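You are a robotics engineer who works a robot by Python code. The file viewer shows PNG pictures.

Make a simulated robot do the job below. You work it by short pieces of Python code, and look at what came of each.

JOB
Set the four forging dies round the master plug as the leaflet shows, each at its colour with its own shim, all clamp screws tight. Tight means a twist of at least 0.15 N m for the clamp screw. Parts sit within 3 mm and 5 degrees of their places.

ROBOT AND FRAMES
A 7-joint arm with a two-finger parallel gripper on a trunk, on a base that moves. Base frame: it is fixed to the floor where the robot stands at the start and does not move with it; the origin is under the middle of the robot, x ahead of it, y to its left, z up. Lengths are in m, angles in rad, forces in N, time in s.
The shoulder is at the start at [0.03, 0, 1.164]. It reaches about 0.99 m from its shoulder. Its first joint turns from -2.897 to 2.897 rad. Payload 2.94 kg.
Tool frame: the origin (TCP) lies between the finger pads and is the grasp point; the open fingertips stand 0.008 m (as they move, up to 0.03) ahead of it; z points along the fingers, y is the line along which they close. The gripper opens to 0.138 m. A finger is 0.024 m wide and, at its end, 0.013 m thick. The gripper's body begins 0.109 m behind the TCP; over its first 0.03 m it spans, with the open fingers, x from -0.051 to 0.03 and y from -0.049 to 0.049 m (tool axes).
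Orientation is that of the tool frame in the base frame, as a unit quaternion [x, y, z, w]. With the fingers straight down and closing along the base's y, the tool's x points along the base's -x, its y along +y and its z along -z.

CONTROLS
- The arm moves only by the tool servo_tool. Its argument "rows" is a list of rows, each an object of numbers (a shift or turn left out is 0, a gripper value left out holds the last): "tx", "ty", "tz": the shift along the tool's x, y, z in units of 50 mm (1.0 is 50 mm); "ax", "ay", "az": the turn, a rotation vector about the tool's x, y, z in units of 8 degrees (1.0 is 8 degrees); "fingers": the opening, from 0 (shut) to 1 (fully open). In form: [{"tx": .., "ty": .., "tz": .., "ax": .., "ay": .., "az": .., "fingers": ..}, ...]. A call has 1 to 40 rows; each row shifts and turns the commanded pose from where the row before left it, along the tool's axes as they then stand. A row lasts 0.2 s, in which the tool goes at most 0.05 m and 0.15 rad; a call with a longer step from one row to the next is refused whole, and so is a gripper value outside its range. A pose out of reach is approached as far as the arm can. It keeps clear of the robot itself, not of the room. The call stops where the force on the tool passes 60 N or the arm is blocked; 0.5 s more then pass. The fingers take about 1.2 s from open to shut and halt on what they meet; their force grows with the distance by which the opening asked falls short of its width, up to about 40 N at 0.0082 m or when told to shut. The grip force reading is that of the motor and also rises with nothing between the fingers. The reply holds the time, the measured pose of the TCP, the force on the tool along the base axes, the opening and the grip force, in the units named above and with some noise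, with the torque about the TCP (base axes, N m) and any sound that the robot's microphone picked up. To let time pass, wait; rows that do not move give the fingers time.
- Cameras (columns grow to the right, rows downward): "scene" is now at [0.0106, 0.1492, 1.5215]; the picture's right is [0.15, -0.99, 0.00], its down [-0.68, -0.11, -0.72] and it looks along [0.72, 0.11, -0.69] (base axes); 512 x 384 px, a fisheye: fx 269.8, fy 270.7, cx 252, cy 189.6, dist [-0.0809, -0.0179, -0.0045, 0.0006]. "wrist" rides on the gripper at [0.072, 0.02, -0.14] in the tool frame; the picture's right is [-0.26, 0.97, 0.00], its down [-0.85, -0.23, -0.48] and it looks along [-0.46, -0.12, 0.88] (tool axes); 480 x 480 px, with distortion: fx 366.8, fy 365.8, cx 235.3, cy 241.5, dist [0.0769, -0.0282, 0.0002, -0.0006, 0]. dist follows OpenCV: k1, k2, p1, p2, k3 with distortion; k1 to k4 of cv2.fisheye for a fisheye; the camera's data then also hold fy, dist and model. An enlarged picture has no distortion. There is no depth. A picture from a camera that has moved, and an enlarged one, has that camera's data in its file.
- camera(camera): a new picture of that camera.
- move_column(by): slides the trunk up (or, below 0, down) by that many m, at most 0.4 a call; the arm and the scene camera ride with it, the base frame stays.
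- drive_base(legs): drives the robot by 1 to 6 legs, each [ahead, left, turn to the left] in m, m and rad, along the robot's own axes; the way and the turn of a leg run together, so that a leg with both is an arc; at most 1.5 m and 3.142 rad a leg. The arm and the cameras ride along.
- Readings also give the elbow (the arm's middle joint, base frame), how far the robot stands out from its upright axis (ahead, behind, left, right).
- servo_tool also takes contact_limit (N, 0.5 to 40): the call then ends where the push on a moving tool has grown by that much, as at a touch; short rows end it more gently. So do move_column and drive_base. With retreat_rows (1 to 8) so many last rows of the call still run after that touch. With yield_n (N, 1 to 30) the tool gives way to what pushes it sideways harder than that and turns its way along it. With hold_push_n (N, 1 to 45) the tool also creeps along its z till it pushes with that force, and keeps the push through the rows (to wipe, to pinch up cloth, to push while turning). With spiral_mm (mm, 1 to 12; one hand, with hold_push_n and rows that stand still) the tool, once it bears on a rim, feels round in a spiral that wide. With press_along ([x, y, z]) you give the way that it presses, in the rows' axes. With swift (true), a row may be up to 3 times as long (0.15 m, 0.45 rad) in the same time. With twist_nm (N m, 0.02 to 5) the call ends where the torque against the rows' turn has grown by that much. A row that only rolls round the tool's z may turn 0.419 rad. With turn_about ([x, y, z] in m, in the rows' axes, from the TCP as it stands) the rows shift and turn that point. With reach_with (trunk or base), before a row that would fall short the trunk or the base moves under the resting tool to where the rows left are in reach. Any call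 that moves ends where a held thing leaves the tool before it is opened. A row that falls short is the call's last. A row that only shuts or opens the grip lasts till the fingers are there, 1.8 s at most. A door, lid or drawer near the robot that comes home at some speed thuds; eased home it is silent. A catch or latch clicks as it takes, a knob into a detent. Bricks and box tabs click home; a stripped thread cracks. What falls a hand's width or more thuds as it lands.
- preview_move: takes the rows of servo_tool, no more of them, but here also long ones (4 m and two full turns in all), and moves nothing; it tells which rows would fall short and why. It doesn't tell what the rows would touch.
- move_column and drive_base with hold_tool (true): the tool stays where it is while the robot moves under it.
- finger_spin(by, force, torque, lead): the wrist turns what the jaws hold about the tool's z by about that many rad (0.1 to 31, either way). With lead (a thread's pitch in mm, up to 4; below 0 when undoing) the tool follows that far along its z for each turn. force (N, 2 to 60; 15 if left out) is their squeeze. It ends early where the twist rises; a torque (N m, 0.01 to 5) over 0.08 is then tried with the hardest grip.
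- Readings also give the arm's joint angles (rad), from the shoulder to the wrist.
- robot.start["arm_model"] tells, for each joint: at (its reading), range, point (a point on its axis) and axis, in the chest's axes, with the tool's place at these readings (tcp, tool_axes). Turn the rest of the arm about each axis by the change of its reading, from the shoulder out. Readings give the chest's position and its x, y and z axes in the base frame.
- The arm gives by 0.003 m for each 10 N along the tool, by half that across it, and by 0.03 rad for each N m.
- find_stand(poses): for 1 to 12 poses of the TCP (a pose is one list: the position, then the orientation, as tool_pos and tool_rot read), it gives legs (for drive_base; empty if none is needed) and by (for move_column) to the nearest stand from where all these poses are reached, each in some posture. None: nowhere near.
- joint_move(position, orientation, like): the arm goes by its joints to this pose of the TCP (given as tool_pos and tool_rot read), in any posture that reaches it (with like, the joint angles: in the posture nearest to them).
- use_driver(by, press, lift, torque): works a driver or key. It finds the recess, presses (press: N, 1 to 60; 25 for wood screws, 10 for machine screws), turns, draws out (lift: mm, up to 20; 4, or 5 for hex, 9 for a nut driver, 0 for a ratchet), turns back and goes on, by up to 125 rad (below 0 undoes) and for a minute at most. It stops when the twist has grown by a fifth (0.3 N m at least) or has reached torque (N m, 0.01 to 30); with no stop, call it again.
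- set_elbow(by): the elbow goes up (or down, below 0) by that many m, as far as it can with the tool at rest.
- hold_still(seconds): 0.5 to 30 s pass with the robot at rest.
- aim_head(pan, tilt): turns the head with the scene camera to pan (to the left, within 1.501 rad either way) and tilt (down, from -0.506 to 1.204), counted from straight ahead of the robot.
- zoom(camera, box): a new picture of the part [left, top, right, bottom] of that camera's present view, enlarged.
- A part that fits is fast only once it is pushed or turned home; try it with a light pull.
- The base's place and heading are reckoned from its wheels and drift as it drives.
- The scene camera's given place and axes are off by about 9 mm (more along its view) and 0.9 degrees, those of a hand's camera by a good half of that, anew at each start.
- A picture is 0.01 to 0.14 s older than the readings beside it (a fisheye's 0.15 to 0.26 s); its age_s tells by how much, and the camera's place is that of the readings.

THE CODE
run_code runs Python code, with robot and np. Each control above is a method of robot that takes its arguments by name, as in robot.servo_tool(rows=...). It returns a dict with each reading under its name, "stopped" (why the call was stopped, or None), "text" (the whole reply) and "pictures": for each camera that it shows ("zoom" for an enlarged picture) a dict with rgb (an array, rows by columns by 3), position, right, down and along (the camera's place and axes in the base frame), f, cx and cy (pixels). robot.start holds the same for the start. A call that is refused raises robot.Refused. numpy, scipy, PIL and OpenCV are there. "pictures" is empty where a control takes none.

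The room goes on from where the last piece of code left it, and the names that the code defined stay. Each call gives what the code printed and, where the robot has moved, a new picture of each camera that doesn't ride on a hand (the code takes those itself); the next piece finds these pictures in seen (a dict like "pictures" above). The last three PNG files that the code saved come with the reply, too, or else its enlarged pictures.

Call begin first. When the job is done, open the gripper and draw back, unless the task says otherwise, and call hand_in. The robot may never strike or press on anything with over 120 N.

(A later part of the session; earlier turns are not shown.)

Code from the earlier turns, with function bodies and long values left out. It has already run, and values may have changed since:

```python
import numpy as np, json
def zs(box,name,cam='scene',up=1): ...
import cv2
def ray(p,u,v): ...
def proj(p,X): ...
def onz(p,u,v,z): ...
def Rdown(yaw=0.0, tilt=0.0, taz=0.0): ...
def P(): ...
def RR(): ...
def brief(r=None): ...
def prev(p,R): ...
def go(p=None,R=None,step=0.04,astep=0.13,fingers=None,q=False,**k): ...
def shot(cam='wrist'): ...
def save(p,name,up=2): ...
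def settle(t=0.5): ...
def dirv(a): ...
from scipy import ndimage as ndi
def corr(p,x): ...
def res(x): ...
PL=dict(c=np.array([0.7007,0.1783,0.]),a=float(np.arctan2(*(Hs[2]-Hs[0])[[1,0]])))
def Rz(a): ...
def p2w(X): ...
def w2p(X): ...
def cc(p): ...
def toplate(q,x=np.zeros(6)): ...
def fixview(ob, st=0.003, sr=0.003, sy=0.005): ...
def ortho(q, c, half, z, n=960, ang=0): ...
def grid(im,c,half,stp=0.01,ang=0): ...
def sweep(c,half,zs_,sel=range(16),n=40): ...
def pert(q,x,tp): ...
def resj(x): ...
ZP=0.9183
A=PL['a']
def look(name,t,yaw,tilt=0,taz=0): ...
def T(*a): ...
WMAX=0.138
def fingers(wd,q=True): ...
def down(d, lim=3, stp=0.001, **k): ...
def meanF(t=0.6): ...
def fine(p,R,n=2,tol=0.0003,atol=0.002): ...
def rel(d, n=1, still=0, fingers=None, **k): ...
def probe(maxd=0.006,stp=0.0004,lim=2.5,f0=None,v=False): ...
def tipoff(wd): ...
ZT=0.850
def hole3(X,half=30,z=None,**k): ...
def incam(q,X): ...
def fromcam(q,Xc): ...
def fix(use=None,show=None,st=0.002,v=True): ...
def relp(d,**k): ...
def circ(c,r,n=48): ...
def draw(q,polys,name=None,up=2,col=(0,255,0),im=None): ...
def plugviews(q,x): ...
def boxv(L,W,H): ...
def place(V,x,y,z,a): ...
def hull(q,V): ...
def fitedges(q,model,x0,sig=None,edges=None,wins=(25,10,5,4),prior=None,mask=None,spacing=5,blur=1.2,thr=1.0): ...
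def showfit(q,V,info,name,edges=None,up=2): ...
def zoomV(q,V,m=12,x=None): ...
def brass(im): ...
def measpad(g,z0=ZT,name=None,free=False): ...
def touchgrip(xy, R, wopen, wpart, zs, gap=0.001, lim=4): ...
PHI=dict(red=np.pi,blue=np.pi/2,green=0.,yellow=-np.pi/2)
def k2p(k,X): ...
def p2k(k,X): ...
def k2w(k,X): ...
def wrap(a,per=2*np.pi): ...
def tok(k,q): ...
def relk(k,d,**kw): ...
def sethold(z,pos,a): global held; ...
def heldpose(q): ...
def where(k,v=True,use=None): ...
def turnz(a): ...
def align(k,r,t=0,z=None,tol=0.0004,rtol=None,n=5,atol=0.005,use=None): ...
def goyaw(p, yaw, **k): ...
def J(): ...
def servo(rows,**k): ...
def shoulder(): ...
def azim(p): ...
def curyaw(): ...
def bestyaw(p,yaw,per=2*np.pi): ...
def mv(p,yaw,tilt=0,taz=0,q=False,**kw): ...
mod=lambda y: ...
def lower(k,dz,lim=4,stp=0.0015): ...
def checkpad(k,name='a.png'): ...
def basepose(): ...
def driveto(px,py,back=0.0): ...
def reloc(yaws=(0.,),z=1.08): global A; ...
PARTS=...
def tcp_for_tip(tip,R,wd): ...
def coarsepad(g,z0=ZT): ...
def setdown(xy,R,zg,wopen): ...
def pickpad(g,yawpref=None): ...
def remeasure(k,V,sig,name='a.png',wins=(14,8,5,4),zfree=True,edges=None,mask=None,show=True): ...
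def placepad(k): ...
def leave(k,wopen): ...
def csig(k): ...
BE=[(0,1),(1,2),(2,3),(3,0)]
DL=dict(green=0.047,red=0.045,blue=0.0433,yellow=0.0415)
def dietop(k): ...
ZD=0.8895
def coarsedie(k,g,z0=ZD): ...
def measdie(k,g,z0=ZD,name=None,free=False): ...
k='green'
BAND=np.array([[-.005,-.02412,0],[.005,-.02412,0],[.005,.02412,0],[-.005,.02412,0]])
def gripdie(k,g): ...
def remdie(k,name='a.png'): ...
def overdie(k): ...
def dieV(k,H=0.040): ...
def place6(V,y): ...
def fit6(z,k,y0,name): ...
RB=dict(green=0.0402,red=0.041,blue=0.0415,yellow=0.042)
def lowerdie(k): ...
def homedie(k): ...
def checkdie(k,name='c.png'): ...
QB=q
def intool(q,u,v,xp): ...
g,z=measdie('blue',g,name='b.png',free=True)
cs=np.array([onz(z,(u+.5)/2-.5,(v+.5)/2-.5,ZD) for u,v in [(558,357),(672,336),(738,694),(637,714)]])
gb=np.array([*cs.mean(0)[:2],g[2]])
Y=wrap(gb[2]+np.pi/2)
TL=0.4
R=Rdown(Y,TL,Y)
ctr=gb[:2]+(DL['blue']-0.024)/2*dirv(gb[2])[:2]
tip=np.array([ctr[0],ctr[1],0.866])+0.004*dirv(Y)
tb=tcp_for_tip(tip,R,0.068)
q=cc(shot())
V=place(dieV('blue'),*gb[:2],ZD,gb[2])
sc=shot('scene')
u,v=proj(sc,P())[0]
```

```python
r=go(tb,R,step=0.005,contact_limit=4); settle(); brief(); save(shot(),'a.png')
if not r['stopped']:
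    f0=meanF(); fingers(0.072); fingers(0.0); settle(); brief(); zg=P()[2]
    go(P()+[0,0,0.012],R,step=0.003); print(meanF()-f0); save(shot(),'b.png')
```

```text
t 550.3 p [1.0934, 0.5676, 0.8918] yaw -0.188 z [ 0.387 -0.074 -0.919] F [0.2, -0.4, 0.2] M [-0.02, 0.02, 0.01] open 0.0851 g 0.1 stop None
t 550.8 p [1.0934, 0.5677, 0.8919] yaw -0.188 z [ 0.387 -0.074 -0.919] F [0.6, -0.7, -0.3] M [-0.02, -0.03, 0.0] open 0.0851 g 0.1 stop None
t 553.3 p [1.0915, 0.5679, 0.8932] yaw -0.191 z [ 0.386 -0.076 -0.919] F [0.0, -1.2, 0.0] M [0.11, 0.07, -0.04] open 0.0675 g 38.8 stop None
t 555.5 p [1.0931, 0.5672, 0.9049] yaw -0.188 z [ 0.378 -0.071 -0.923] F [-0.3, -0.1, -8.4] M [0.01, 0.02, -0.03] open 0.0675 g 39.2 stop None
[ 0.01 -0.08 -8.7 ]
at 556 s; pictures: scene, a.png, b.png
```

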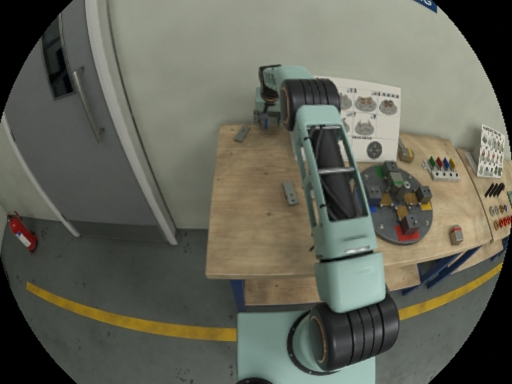

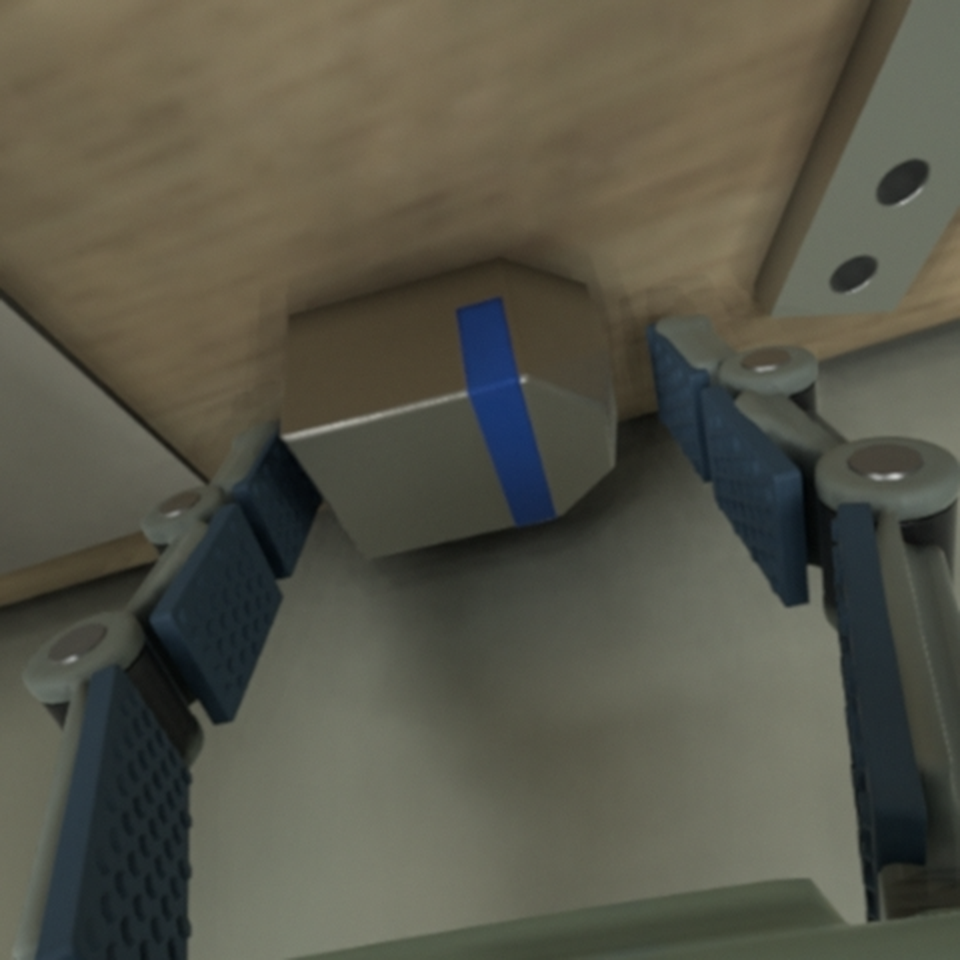

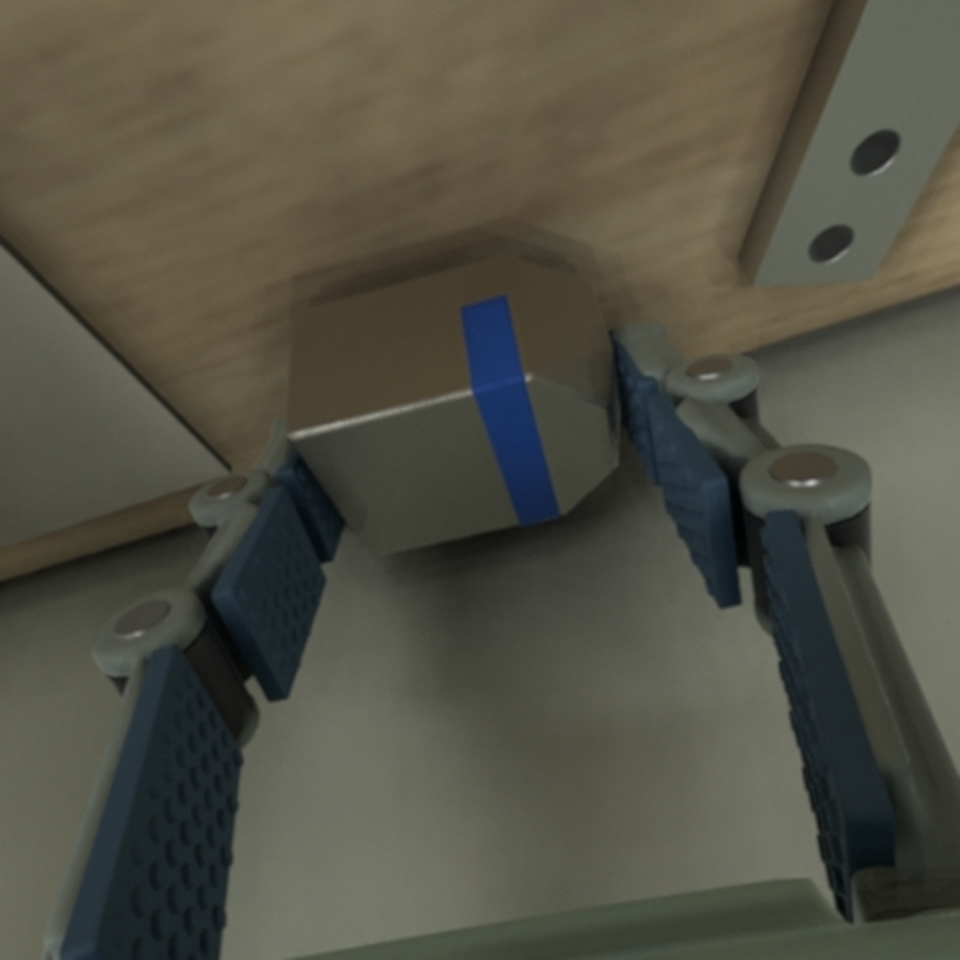

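```python
off=gb[:2]-P()[:2]
go(P()+[0,0,0.02],R,step=0.01,q=True); go(P()-0.10*dirv(Y),R,step=0.02,q=True)
xy=p2w([0.10,0.48,0])[:2]
setdown(xy,R,zg,0.085)
k='blue'; g=np.array([*(xy+off),gb[2]]); t=g[:2]+0.013*dirv(g[2])[:2]
mv([t[0],t[1],1.02],Y,q=True); mv([t[0],t[1],1.02],g[2]+np.pi,fingers=0.08/WMAX); mv([t[0],t[1],0.96],g[2]+np.pi,step=0.02); settle()
g=coarsedie(k,g); g,z=measdie(k,g,free=True,name='a.png'); save(shot(),'b.png')
```

```text
t 564.8 p [0.8502, 0.6477, 0.8925] yaw -0.187 z [ 0.383 -0.07  -0.921] F [-0.7, -0.1, -8.9] M [0.01, 0.02, 0.01] open 0.0675 g 38.7 stop stopped in row 8: the force on the tool changed by as much as was asked; the commanded pose now lies on the row's line, as far along as the tool got
t 572.4 p [0.857, 0.644, 1.0195] yaw 1.384 z [ 0.003  0.003 -1.   ] F [-0.7, -0.5, 0.6] M [-0.02, 0.01, -0.02] open 0.0801 g 0.1 stop None
   J [-0.014, 0.613, 0.297, 1.52, -0.195, 1.035, -1.131] elbow [0.5459, 0.5705, 1.4412]
t 573.5 p [0.8572, 0.6408, 0.9613] yaw 1.379 z [-0.002 -0.004 -1.   ] F [-0.8, 0.9, 0.3] M [0.04, -0.03, -0.01] open 0.0801 g 0.2 stop None
   J [-0.028, 0.7, 0.274, 1.557, -0.227, 0.92, -1.108] elbow [0.5692, 0.573, 1.4201]
coarse 855.9 657.1 47.1 9.5 1.385
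die [0.8561 0.658  4.5262 0.8878 1.0046] 221 1.0
at 574 s; pictures: scene, a.png, b.png
```

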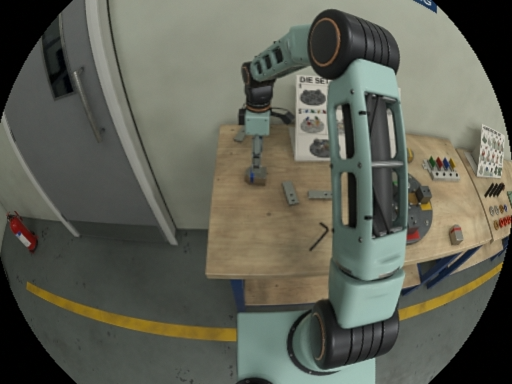

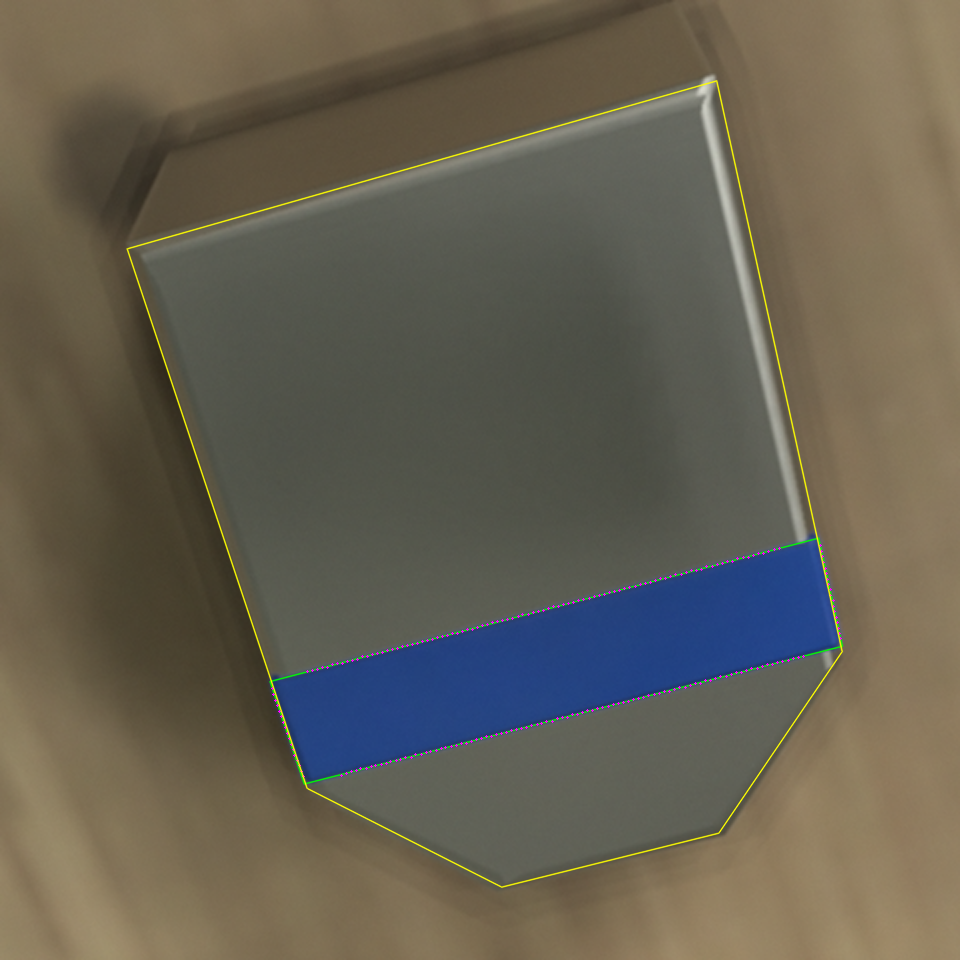

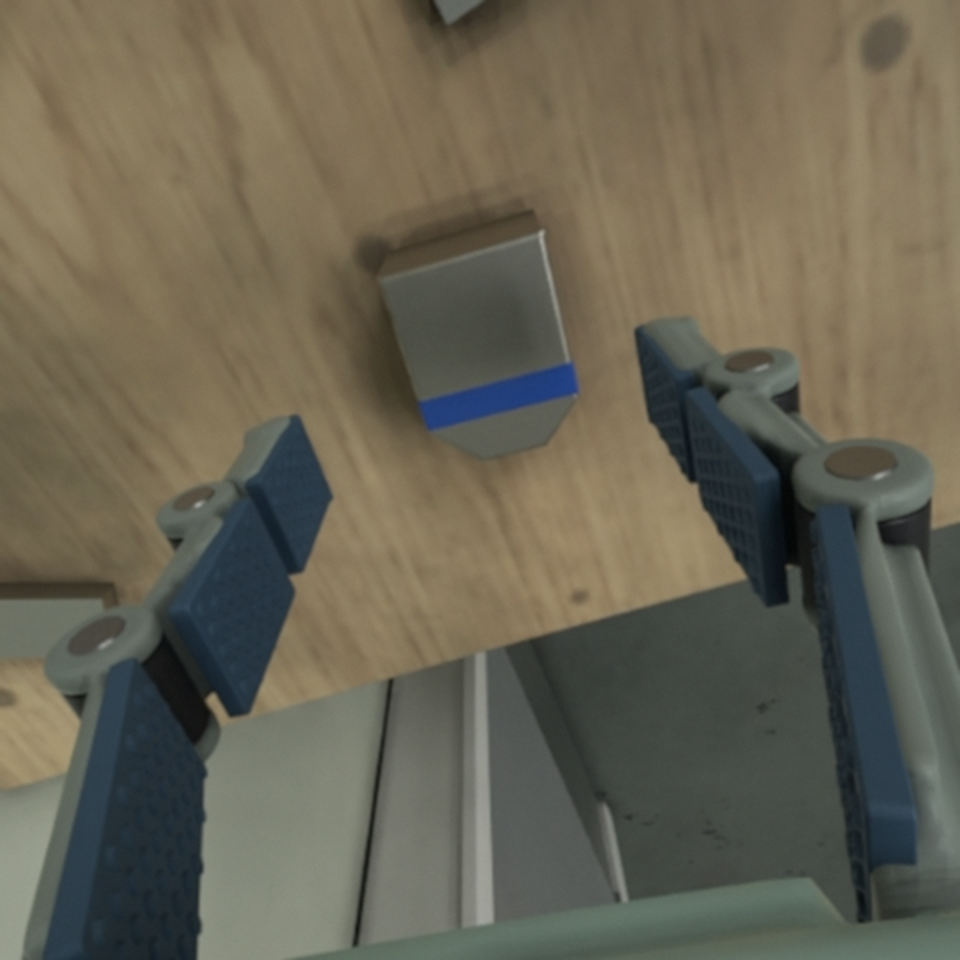

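```python
def remdie(k,name='a.png'):
    c,a,q,x,u=where(k); z=tok(k,zoomV(q,place(dieV(k),*c,a),12,x)); yy=fit6(z,k,[c[0],c[1],a,c[2],0,0],name)
    if np.linalg.norm(yy[[0,1,3]]-c)>0.005 or np.abs(yy[4:]).max()>0.03: raise RuntimeError('in-hand fit poor')
    sethold(z,yy[[0,1,3]],yy[2])
def overdie(k):
    Y=A+PHI[k]+np.pi
    mv(k2w(k,[0.054,0,1.05]),Y,step=0.03,astep=0.1); mv(k2w(k,[0.054,0,1.014]),Y,step=0.02); remdie(k); save(shot(),'b.png')
gripdie(k,g); mv([0.76,0.50,1.05],0.0,step=0.03,astep=0.1); overdie(k)
```

```text
die [0.8578 0.6574 4.5305 0.8895 0.9971] 230 0.93
t 577.3 p [0.8555, 0.6446, 0.8985] yaw 1.391 z [-0.004  0.005 -1.   ] F [0.3, -0.2, -0.5] M [-0.01, 0.03, 0.0] open 0.0658 g 0.1 stop None
t 581.2 p [0.8568, 0.6455, 0.8998] yaw 1.389 z [ 0.001 -0.002 -1.   ] F [-0.4, -1.1, 0.5] M [0.21, 0.07, -0.01] open 0.0482 g 39.7 stop None
die [0.8602 0.6589 4.5284 0.8882 1.0064] 235 0.99
tool-band [ 0.0138 -0.0009  0.0116]
weight [ 0.09  0.09 -8.98]
t 584.9 p [0.8565, 0.6453, 1.0473] yaw 1.389 z [ 0.003 -0.    -1.   ] F [0.6, -0.8, -8.8] M [0.0, -0.03, -0.02] open 0.0482 g 39.3 stop None
t 588.2 p [0.7596, 0.5005, 1.0522] yaw -0.002 z [-0.008  0.004 -1.   ] F [0.2, -0.2, -9.6] M [-0.01, -0.01, -0.01] open 0.0482 g 38.8 stop None
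   J [0.072, 0.328, -0.003, 1.847, 0.003, 0.972, -0.182] elbow [0.4559, 0.5555, 1.4938]
t 592.1 p [0.7064, 0.2332, 1.0488] yaw -1.676 z [ 0.003 -0.003 -1.   ] F [0.8, 0.2, -7.7] M [-0.03, 0.0, -0.05] open 0.0482 g 39.1 stop None
   J [0.314, 0.531, -0.417, 1.59, 0.236, 1.065, 0.775] elbow [0.497, 0.4826, 1.4585]
t 592.9 p [0.7057, 0.2323, 1.014] yaw -1.674 z [ 0.003 -0.003 -1.   ] F [0.0, -0.5, -9.7] M [-0.01, -0.01, 0.02] open 0.0482 g 39.8 stop None
   J [0.326, 0.576, -0.403, 1.625, 0.258, 0.988, 0.756] elbow [0.5072, 0.4735, 1.4523]
holes [1, 2, 3] [-0.9 -0.4 -1. ] held r,t,z [  40.8    1.  1002.9] ang -0.0010 lean [7. 4.]
6dof [  41.7    1.  1004.4] [-0.0028  0.001   0.008 ] 446 0.81
at 593 s; pictures: scene, a.png, b.png
```

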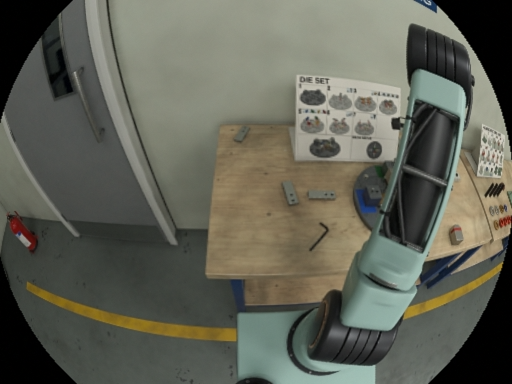

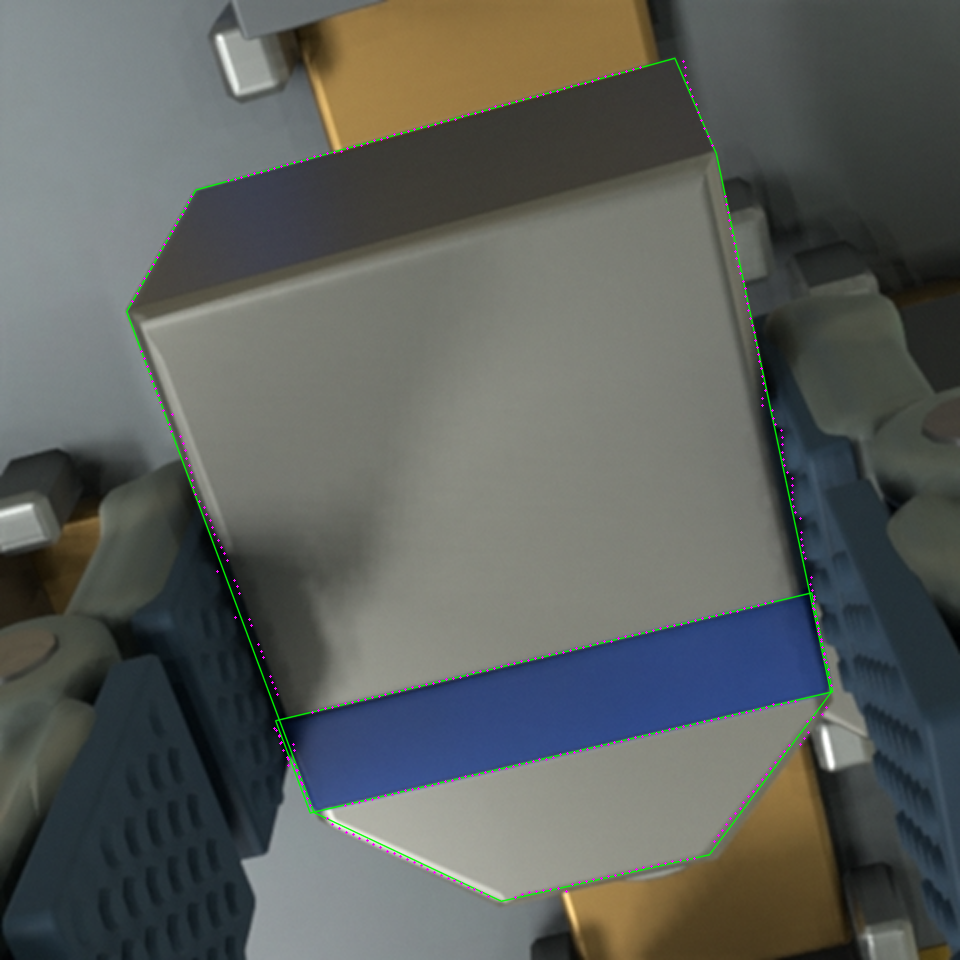

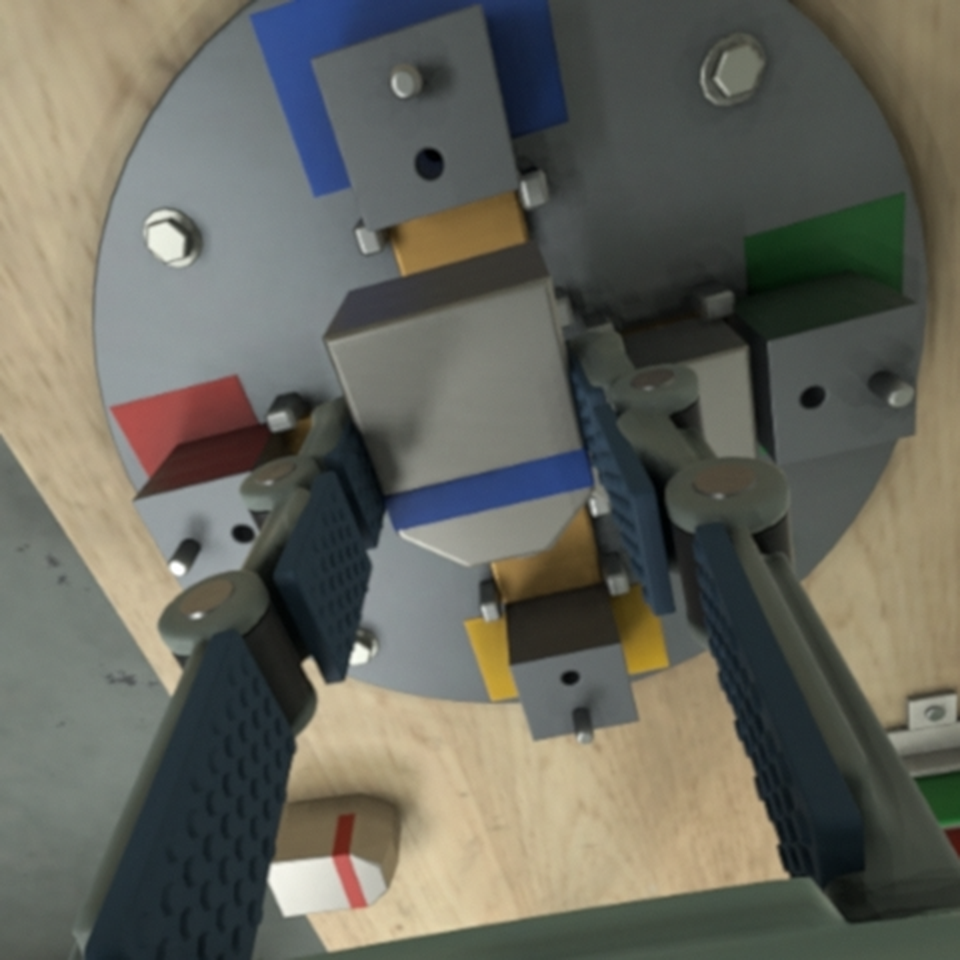

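```python
def lowerdie(k):
    c,a,q,x,good=align(k,RB[k],0,rtol=0.001,tol=0.001,n=2)
    for zt in (0.965,0.936):
        r=rel([0,0,zt-c[2]],n=10,contact_limit=4)
        if r['stopped']: brief(); where(k); return False
        c,a,q,x,good=align(k,RB[k]-(0.001 if zt<0.95 else 0),0,rtol=0.001,tol=0.0004 if zt<0.95 else 0.001,n=4,atol=0.004)
    f0=meanF(); hit=lower(k,c[2]-0.912,lim=5); c,a,q,x,u=where(k); print(meanF()-f0); save(q,'b.png'); return c[2]<0.9215
def homedie(k):
    f0=meanF(); er=dirv(PL['a']+PHI[k])
    for i in range(16):
        r=relk(k,[-0.0005,0,0],still=3); f=np.array(r['mean force'])-f0
        c,a,q,x,u=where(k,v=False); print(i,(c*1000).round(1),'radial force %.1f'%(f@er),f.round(1))
        if (f@er>3 and c[0]<0.039) or f@er>6 or c[0]<0.0355: break
    for i in range(8):
        f=meanF()
        if f[2]>-4.5: break
        rel([0,0,-0.0005])
    where(k); print(f)
if lowerdie(k): homedie(k); leave(k,0.064); z=checkdie(k)
```

```text
holes [0, 1, 2, 3] [-1.  -0.3 -1. ] held r,t,z [  41.7    1.  1004.4] ang -0.0028 lean [0. 0.]
holes [1, 2, 3] [-0.6  0.3  1. ] held r,t,z [ 42.2   1.2 967.5] ang -0.0025 lean [-0. -0.]
holes [1, 2, 3] [-0.1  0.4  1.8] held r,t,z [ 40.9  -0.1 967.2] ang -0.0026 lean [-0. -0.]
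holes [1, 2, 3] [-1.2 -1.3  0.7] held r,t,z [ 41.9  -0.1 936.8] ang -0.0028 lean [-0. -1.]
holes [1, 2, 3] [ 0.1 -1.   1. ] held r,t,z [ 40.7  -0.4 936.4] ang -0.0027 lean [1. 0.]
holes [1, 2, 3] [-1.3  0.4  0.7] held r,t,z [ 40.4   0.2 937.2] ang -0.0026 lean [0. 0.]
  touch; F [0.5, 0.0, -7.2] M [0.04, 0.0, 0.04]
holes [1, 3] [-0.3 -0.2  0.1] held r,t,z [ 41.1   0.6 918.1] ang -0.0023 lean [-3. -2.]
[-0.47  0.09  1.15]
0 [ 40.9   0.2 918.1] radial force 0.4 [0.2 0.4 0.1]
1 [ 39.7   0.6 917.9] radial force 0.4 [0.4 0.3 0.2]
2 [ 39.5   0.4 917.9] radial force 0.7 [0.2 0.7 0.3]
3 [ 39.5   0.3 917.9] radial force -0.0 [-0.1  0.  -0.3]
4 [ 38.5  -0.  918. ] radial force 0.1 [ 0.6  0.1 -0. ]
5 [ 38.2   0.6 918. ] radial force -0.0 [ 0.4 -0.1  0.1]
6 [ 37.1   0.3 918. ] radial force 0.7 [-0.1  0.7  0.5]
7 [ 37.1   0.3 918. ] radial force 0.0 [-0.4  0.1  0.3]
8 [ 37.1   0.3 918. ] radial force 0.8 [-0.2  0.8  0.1]
9 [ 36.8   0.6 917.9] radial force 2.3 [ 1.4  2.2 -0.2]
10 [ 36.7   0.6 917.9] radial force 2.3 [1.  2.2 0.1]
11 [ 36.7   0.5 917.9] radial force 4.6 [0.4 4.6 1. ]
holes [0, 1, 3] [-0.7 -0.9  0.3] held r,t,z [ 36.6   0.6 917.8] ang -0.0027 lean [-6. -2.]
[ 1.66  4.78 -4.15]
fix [0, 1, 2, 3] [-0.3  0.7 -0.2  0.4 -0.6  0.5] res 0.04
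blue band r,t [37.1  0.5] ang 0.0 1.0
at 637 s; pictures: scene, b.png, c.png
```

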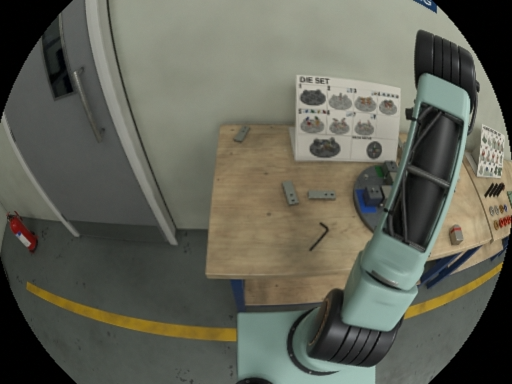

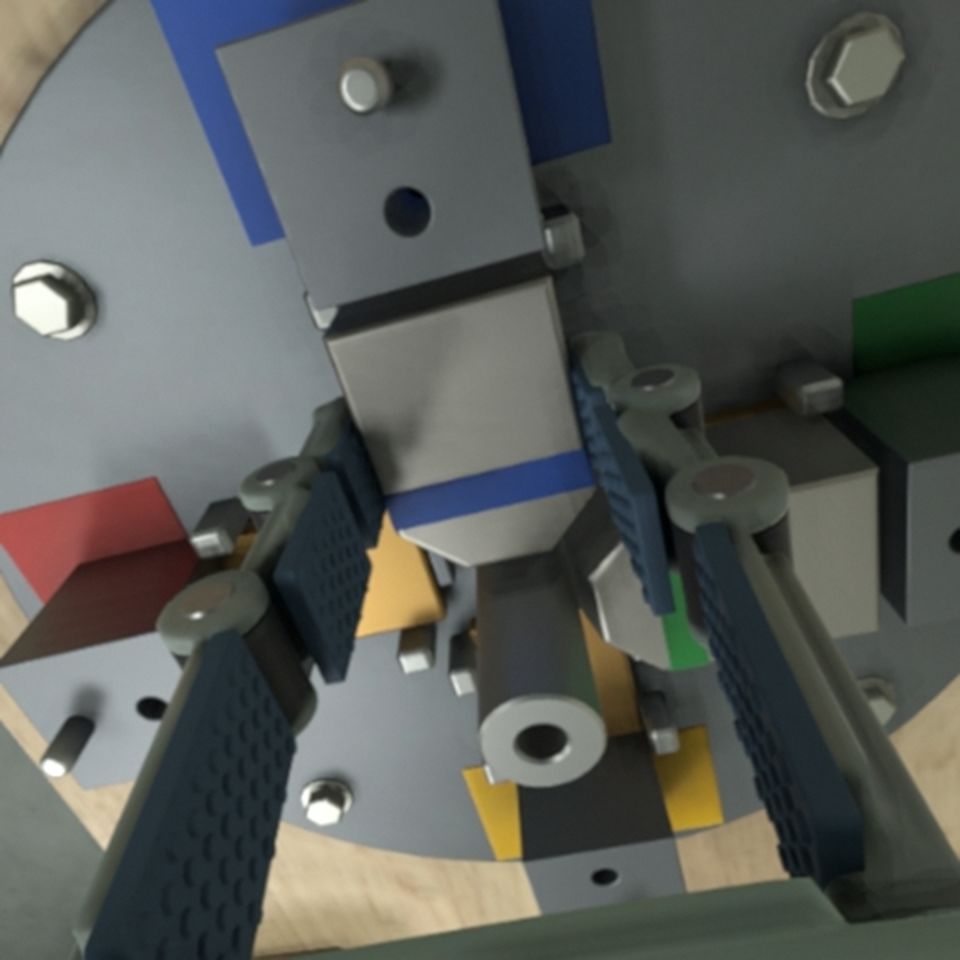

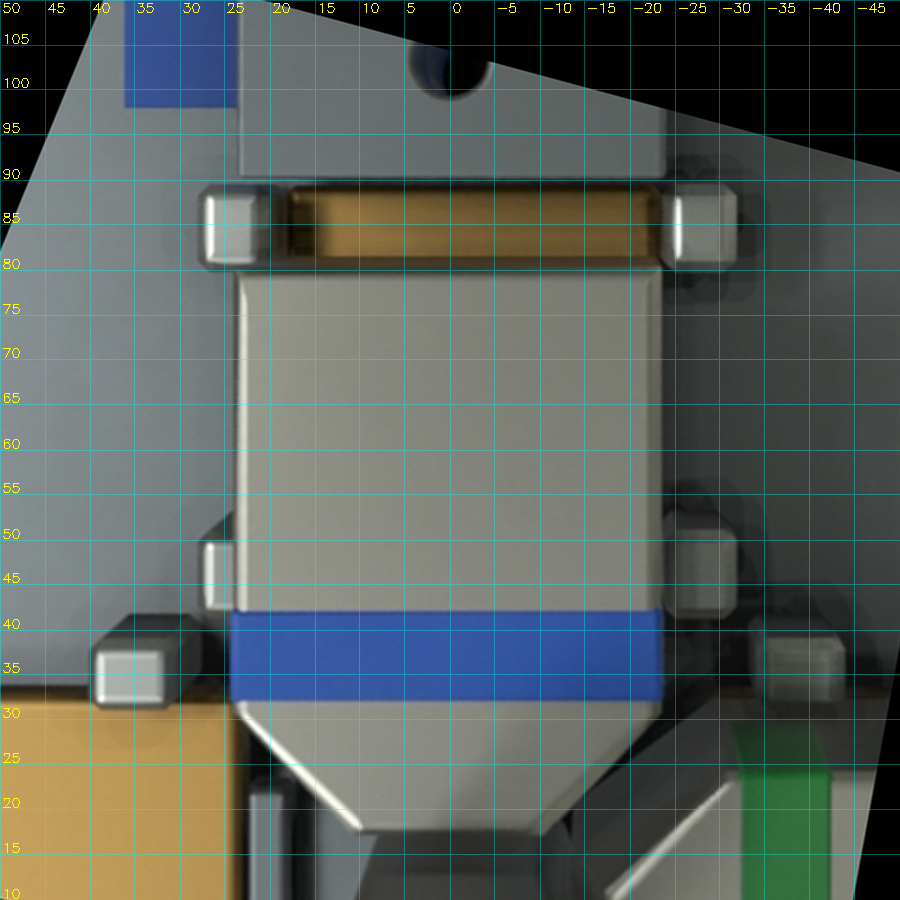

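```python
mv([0.775,0.546,1.05],0.05,fingers=0.06/WMAX); mv([0.775,0.546,0.95],0.05,step=0.025); settle()
q=cc(shot()); c=np.array([0.787,0.547,0.86]); z=zoomV(q,place(boxv(0.088,0.03,0.01),c[0],c[1],ZT,0.05),15); ZC1=z
save(grid(ortho(z,c,0.055,0.860,1100),c,0.055,0.005),'a.png',1); save(z,'b.png')
```

```text
t 640.1 p [0.7748, 0.5432, 1.0504] yaw 0.050 z [ 0.002 -0.004 -1.   ] F [0.1, -0.4, -0.1] M [-0.02, 0.02, 0.01] open 0.0604 g 0.0 stop None
   J [0.005, 0.349, 0.035, 1.82, -0.019, 0.969, -0.117] elbow [0.4663, 0.5654, 1.4911]
t 641.4 p [0.7743, 0.5462, 0.9494] yaw 0.048 z [ 0.002  0.006 -1.   ] F [0.6, -0.7, 0.8] M [-0.04, 0.01, -0.02] open 0.0604 g 0.0 stop None
   J [0.003, 0.515, 0.037, 1.908, -0.019, 0.717, -0.113] elbow [0.5166, 0.5599, 1.4632]
at 642 s; pictures: scene, a.png, b.png
```

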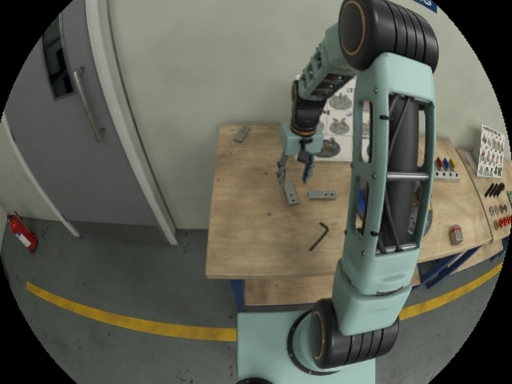

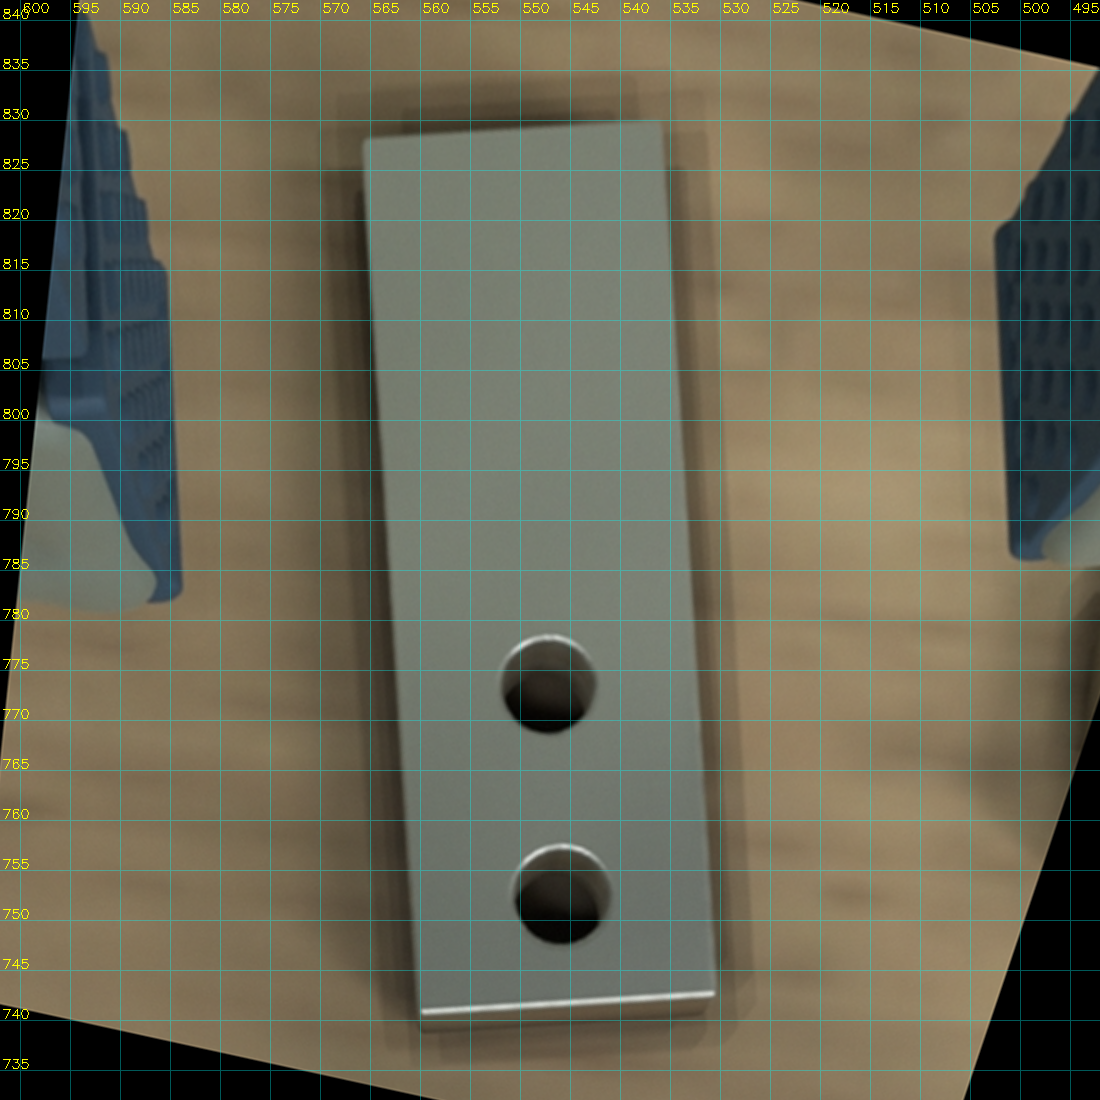

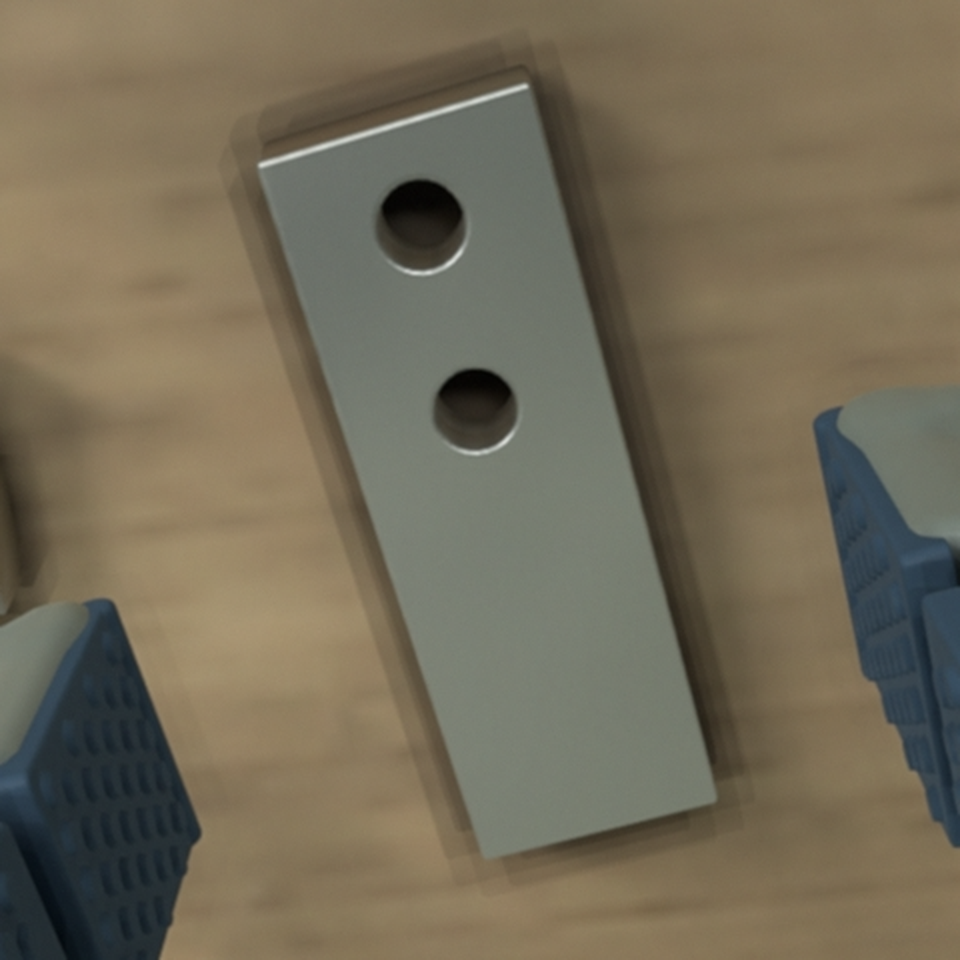

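```python
CLT=np.array([[-.0438,-.0149,0],[.0438,-.0149,0],[.0438,.0149,0],[-.0438,.0149,0]]); CH=np.array([[0.0118,0,0],[0.0328,0,0]]); ZC=0.860
def coarseclamp(g,z0=ZC):
    q=cc(shot()); n=280; h=0.07; im=ortho(q,g,h,z0,n).astype(np.float32); b=cv2.GaussianBlur(brass(im),(0,0),1)
    m=(b<np.percentile(b,70)*0.55)&(b>-5)&(im.sum(-1)>150); m=ndi.binary_fill_holes(ndi.binary_closing(m,iterations=2)); m=ndi.binary_opening(m,iterations=8); lab,nn=ndi.label(m)
    i=lab[n//2,n//2] or 1+np.argmax([(lab==i).sum() for i in range(1,nn+1)]); yy,xx=np.nonzero(lab==i)
    Pts=np.stack([g[0]+h-(yy+.5)*2*h/n,g[1]+h-(xx+.5)*2*h/n],1).astype(np.float32)
    (cx,cy),(w_,h_),an=cv2.minAreaRect(Pts*1000); an=np.radians(an)+(np.pi/2 if h_>w_ else 0)
    print('coarse',round(cx,1),round(cy,1),round(max(w_,h_),1),round(min(w_,h_),1),round(an,3))
    return np.array([cx/1000,cy/1000,g[2]+wrap(an-g[2],np.pi)])
def drawclamp(z,xx,inf,name):
    im=showfit(z,place(CLT,xx[0],xx[1],xx[3],xx[2]),inf,None,edges=BE); draw(z,[circ(h,0.0047) for h in place(CH,xx[0],xx[1],xx[3],xx[2])],name,im=im,col=(255,255,0))
def measclamp(g,z0=ZC,name=None,free=False):
    q=cc(shot()); z=zoomV(q,place(CLT,g[0],g[1],z0,g[2]),15)
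    mod=lambda x: place(CLT,x[0],x[1],x[3],x[2])
    xx,inf=fitedges(z,mod,[*g[:3],z0],sig=brass,edges=BE,wins=(20,10,5,4),prior=[0.01,0.01,0.2,0.002 if free else 1e-6],spacing=3)
    print('clamp',xx,inf['n'],inf['inl'])
    if name: drawclamp(z,xx,inf,name)
    return xx,z
g,z=measclamp([0.7853,0.548,np.pi+0.065],free=True,name='c.png'); PARTS['c2']=(w2p([g[0],g[1],0])[:2],g[2]-A)
Y=-0.46; TL=0.4; R=Rdown(Y,TL,Y)
mv([0.85,0.62,1.03],Y,TL/2,Y,q=True); mv(tcp_for_tip([1.06,0.68,0.93],R,0.055),Y,TL,Y,fingers=0.055/WMAX,step=0.025); settle()
g=coarseclamp([1.088,0.668,-0.46]); g,z=measclamp(g,name='a.png'); save(shot(),'b.png')
```

```text
clamp [0.7846 0.5482 3.2068 0.862 ] 328 1.0
t 645.6 p [1.0491, 0.6862, 0.9567] yaw -0.460 z [ 0.343 -0.179 -0.922] F [-0.7, 0.4, -0.6] M [0.03, 0.01, 0.0] open 0.0551 g 0.0 stop None
   J [-0.426, 1.047, -0.19, 0.951, -0.127, 0.855, 0.775] elbow [0.6259, 0.6807, 1.3151]
coarse 1084.5 669.2 88.8 30.8 2.668
clamp [ 1.0849  0.6695 -0.4707  0.86  ] 335 0.52
at 646 s; pictures: scene, c.png, a.png, b.png
```

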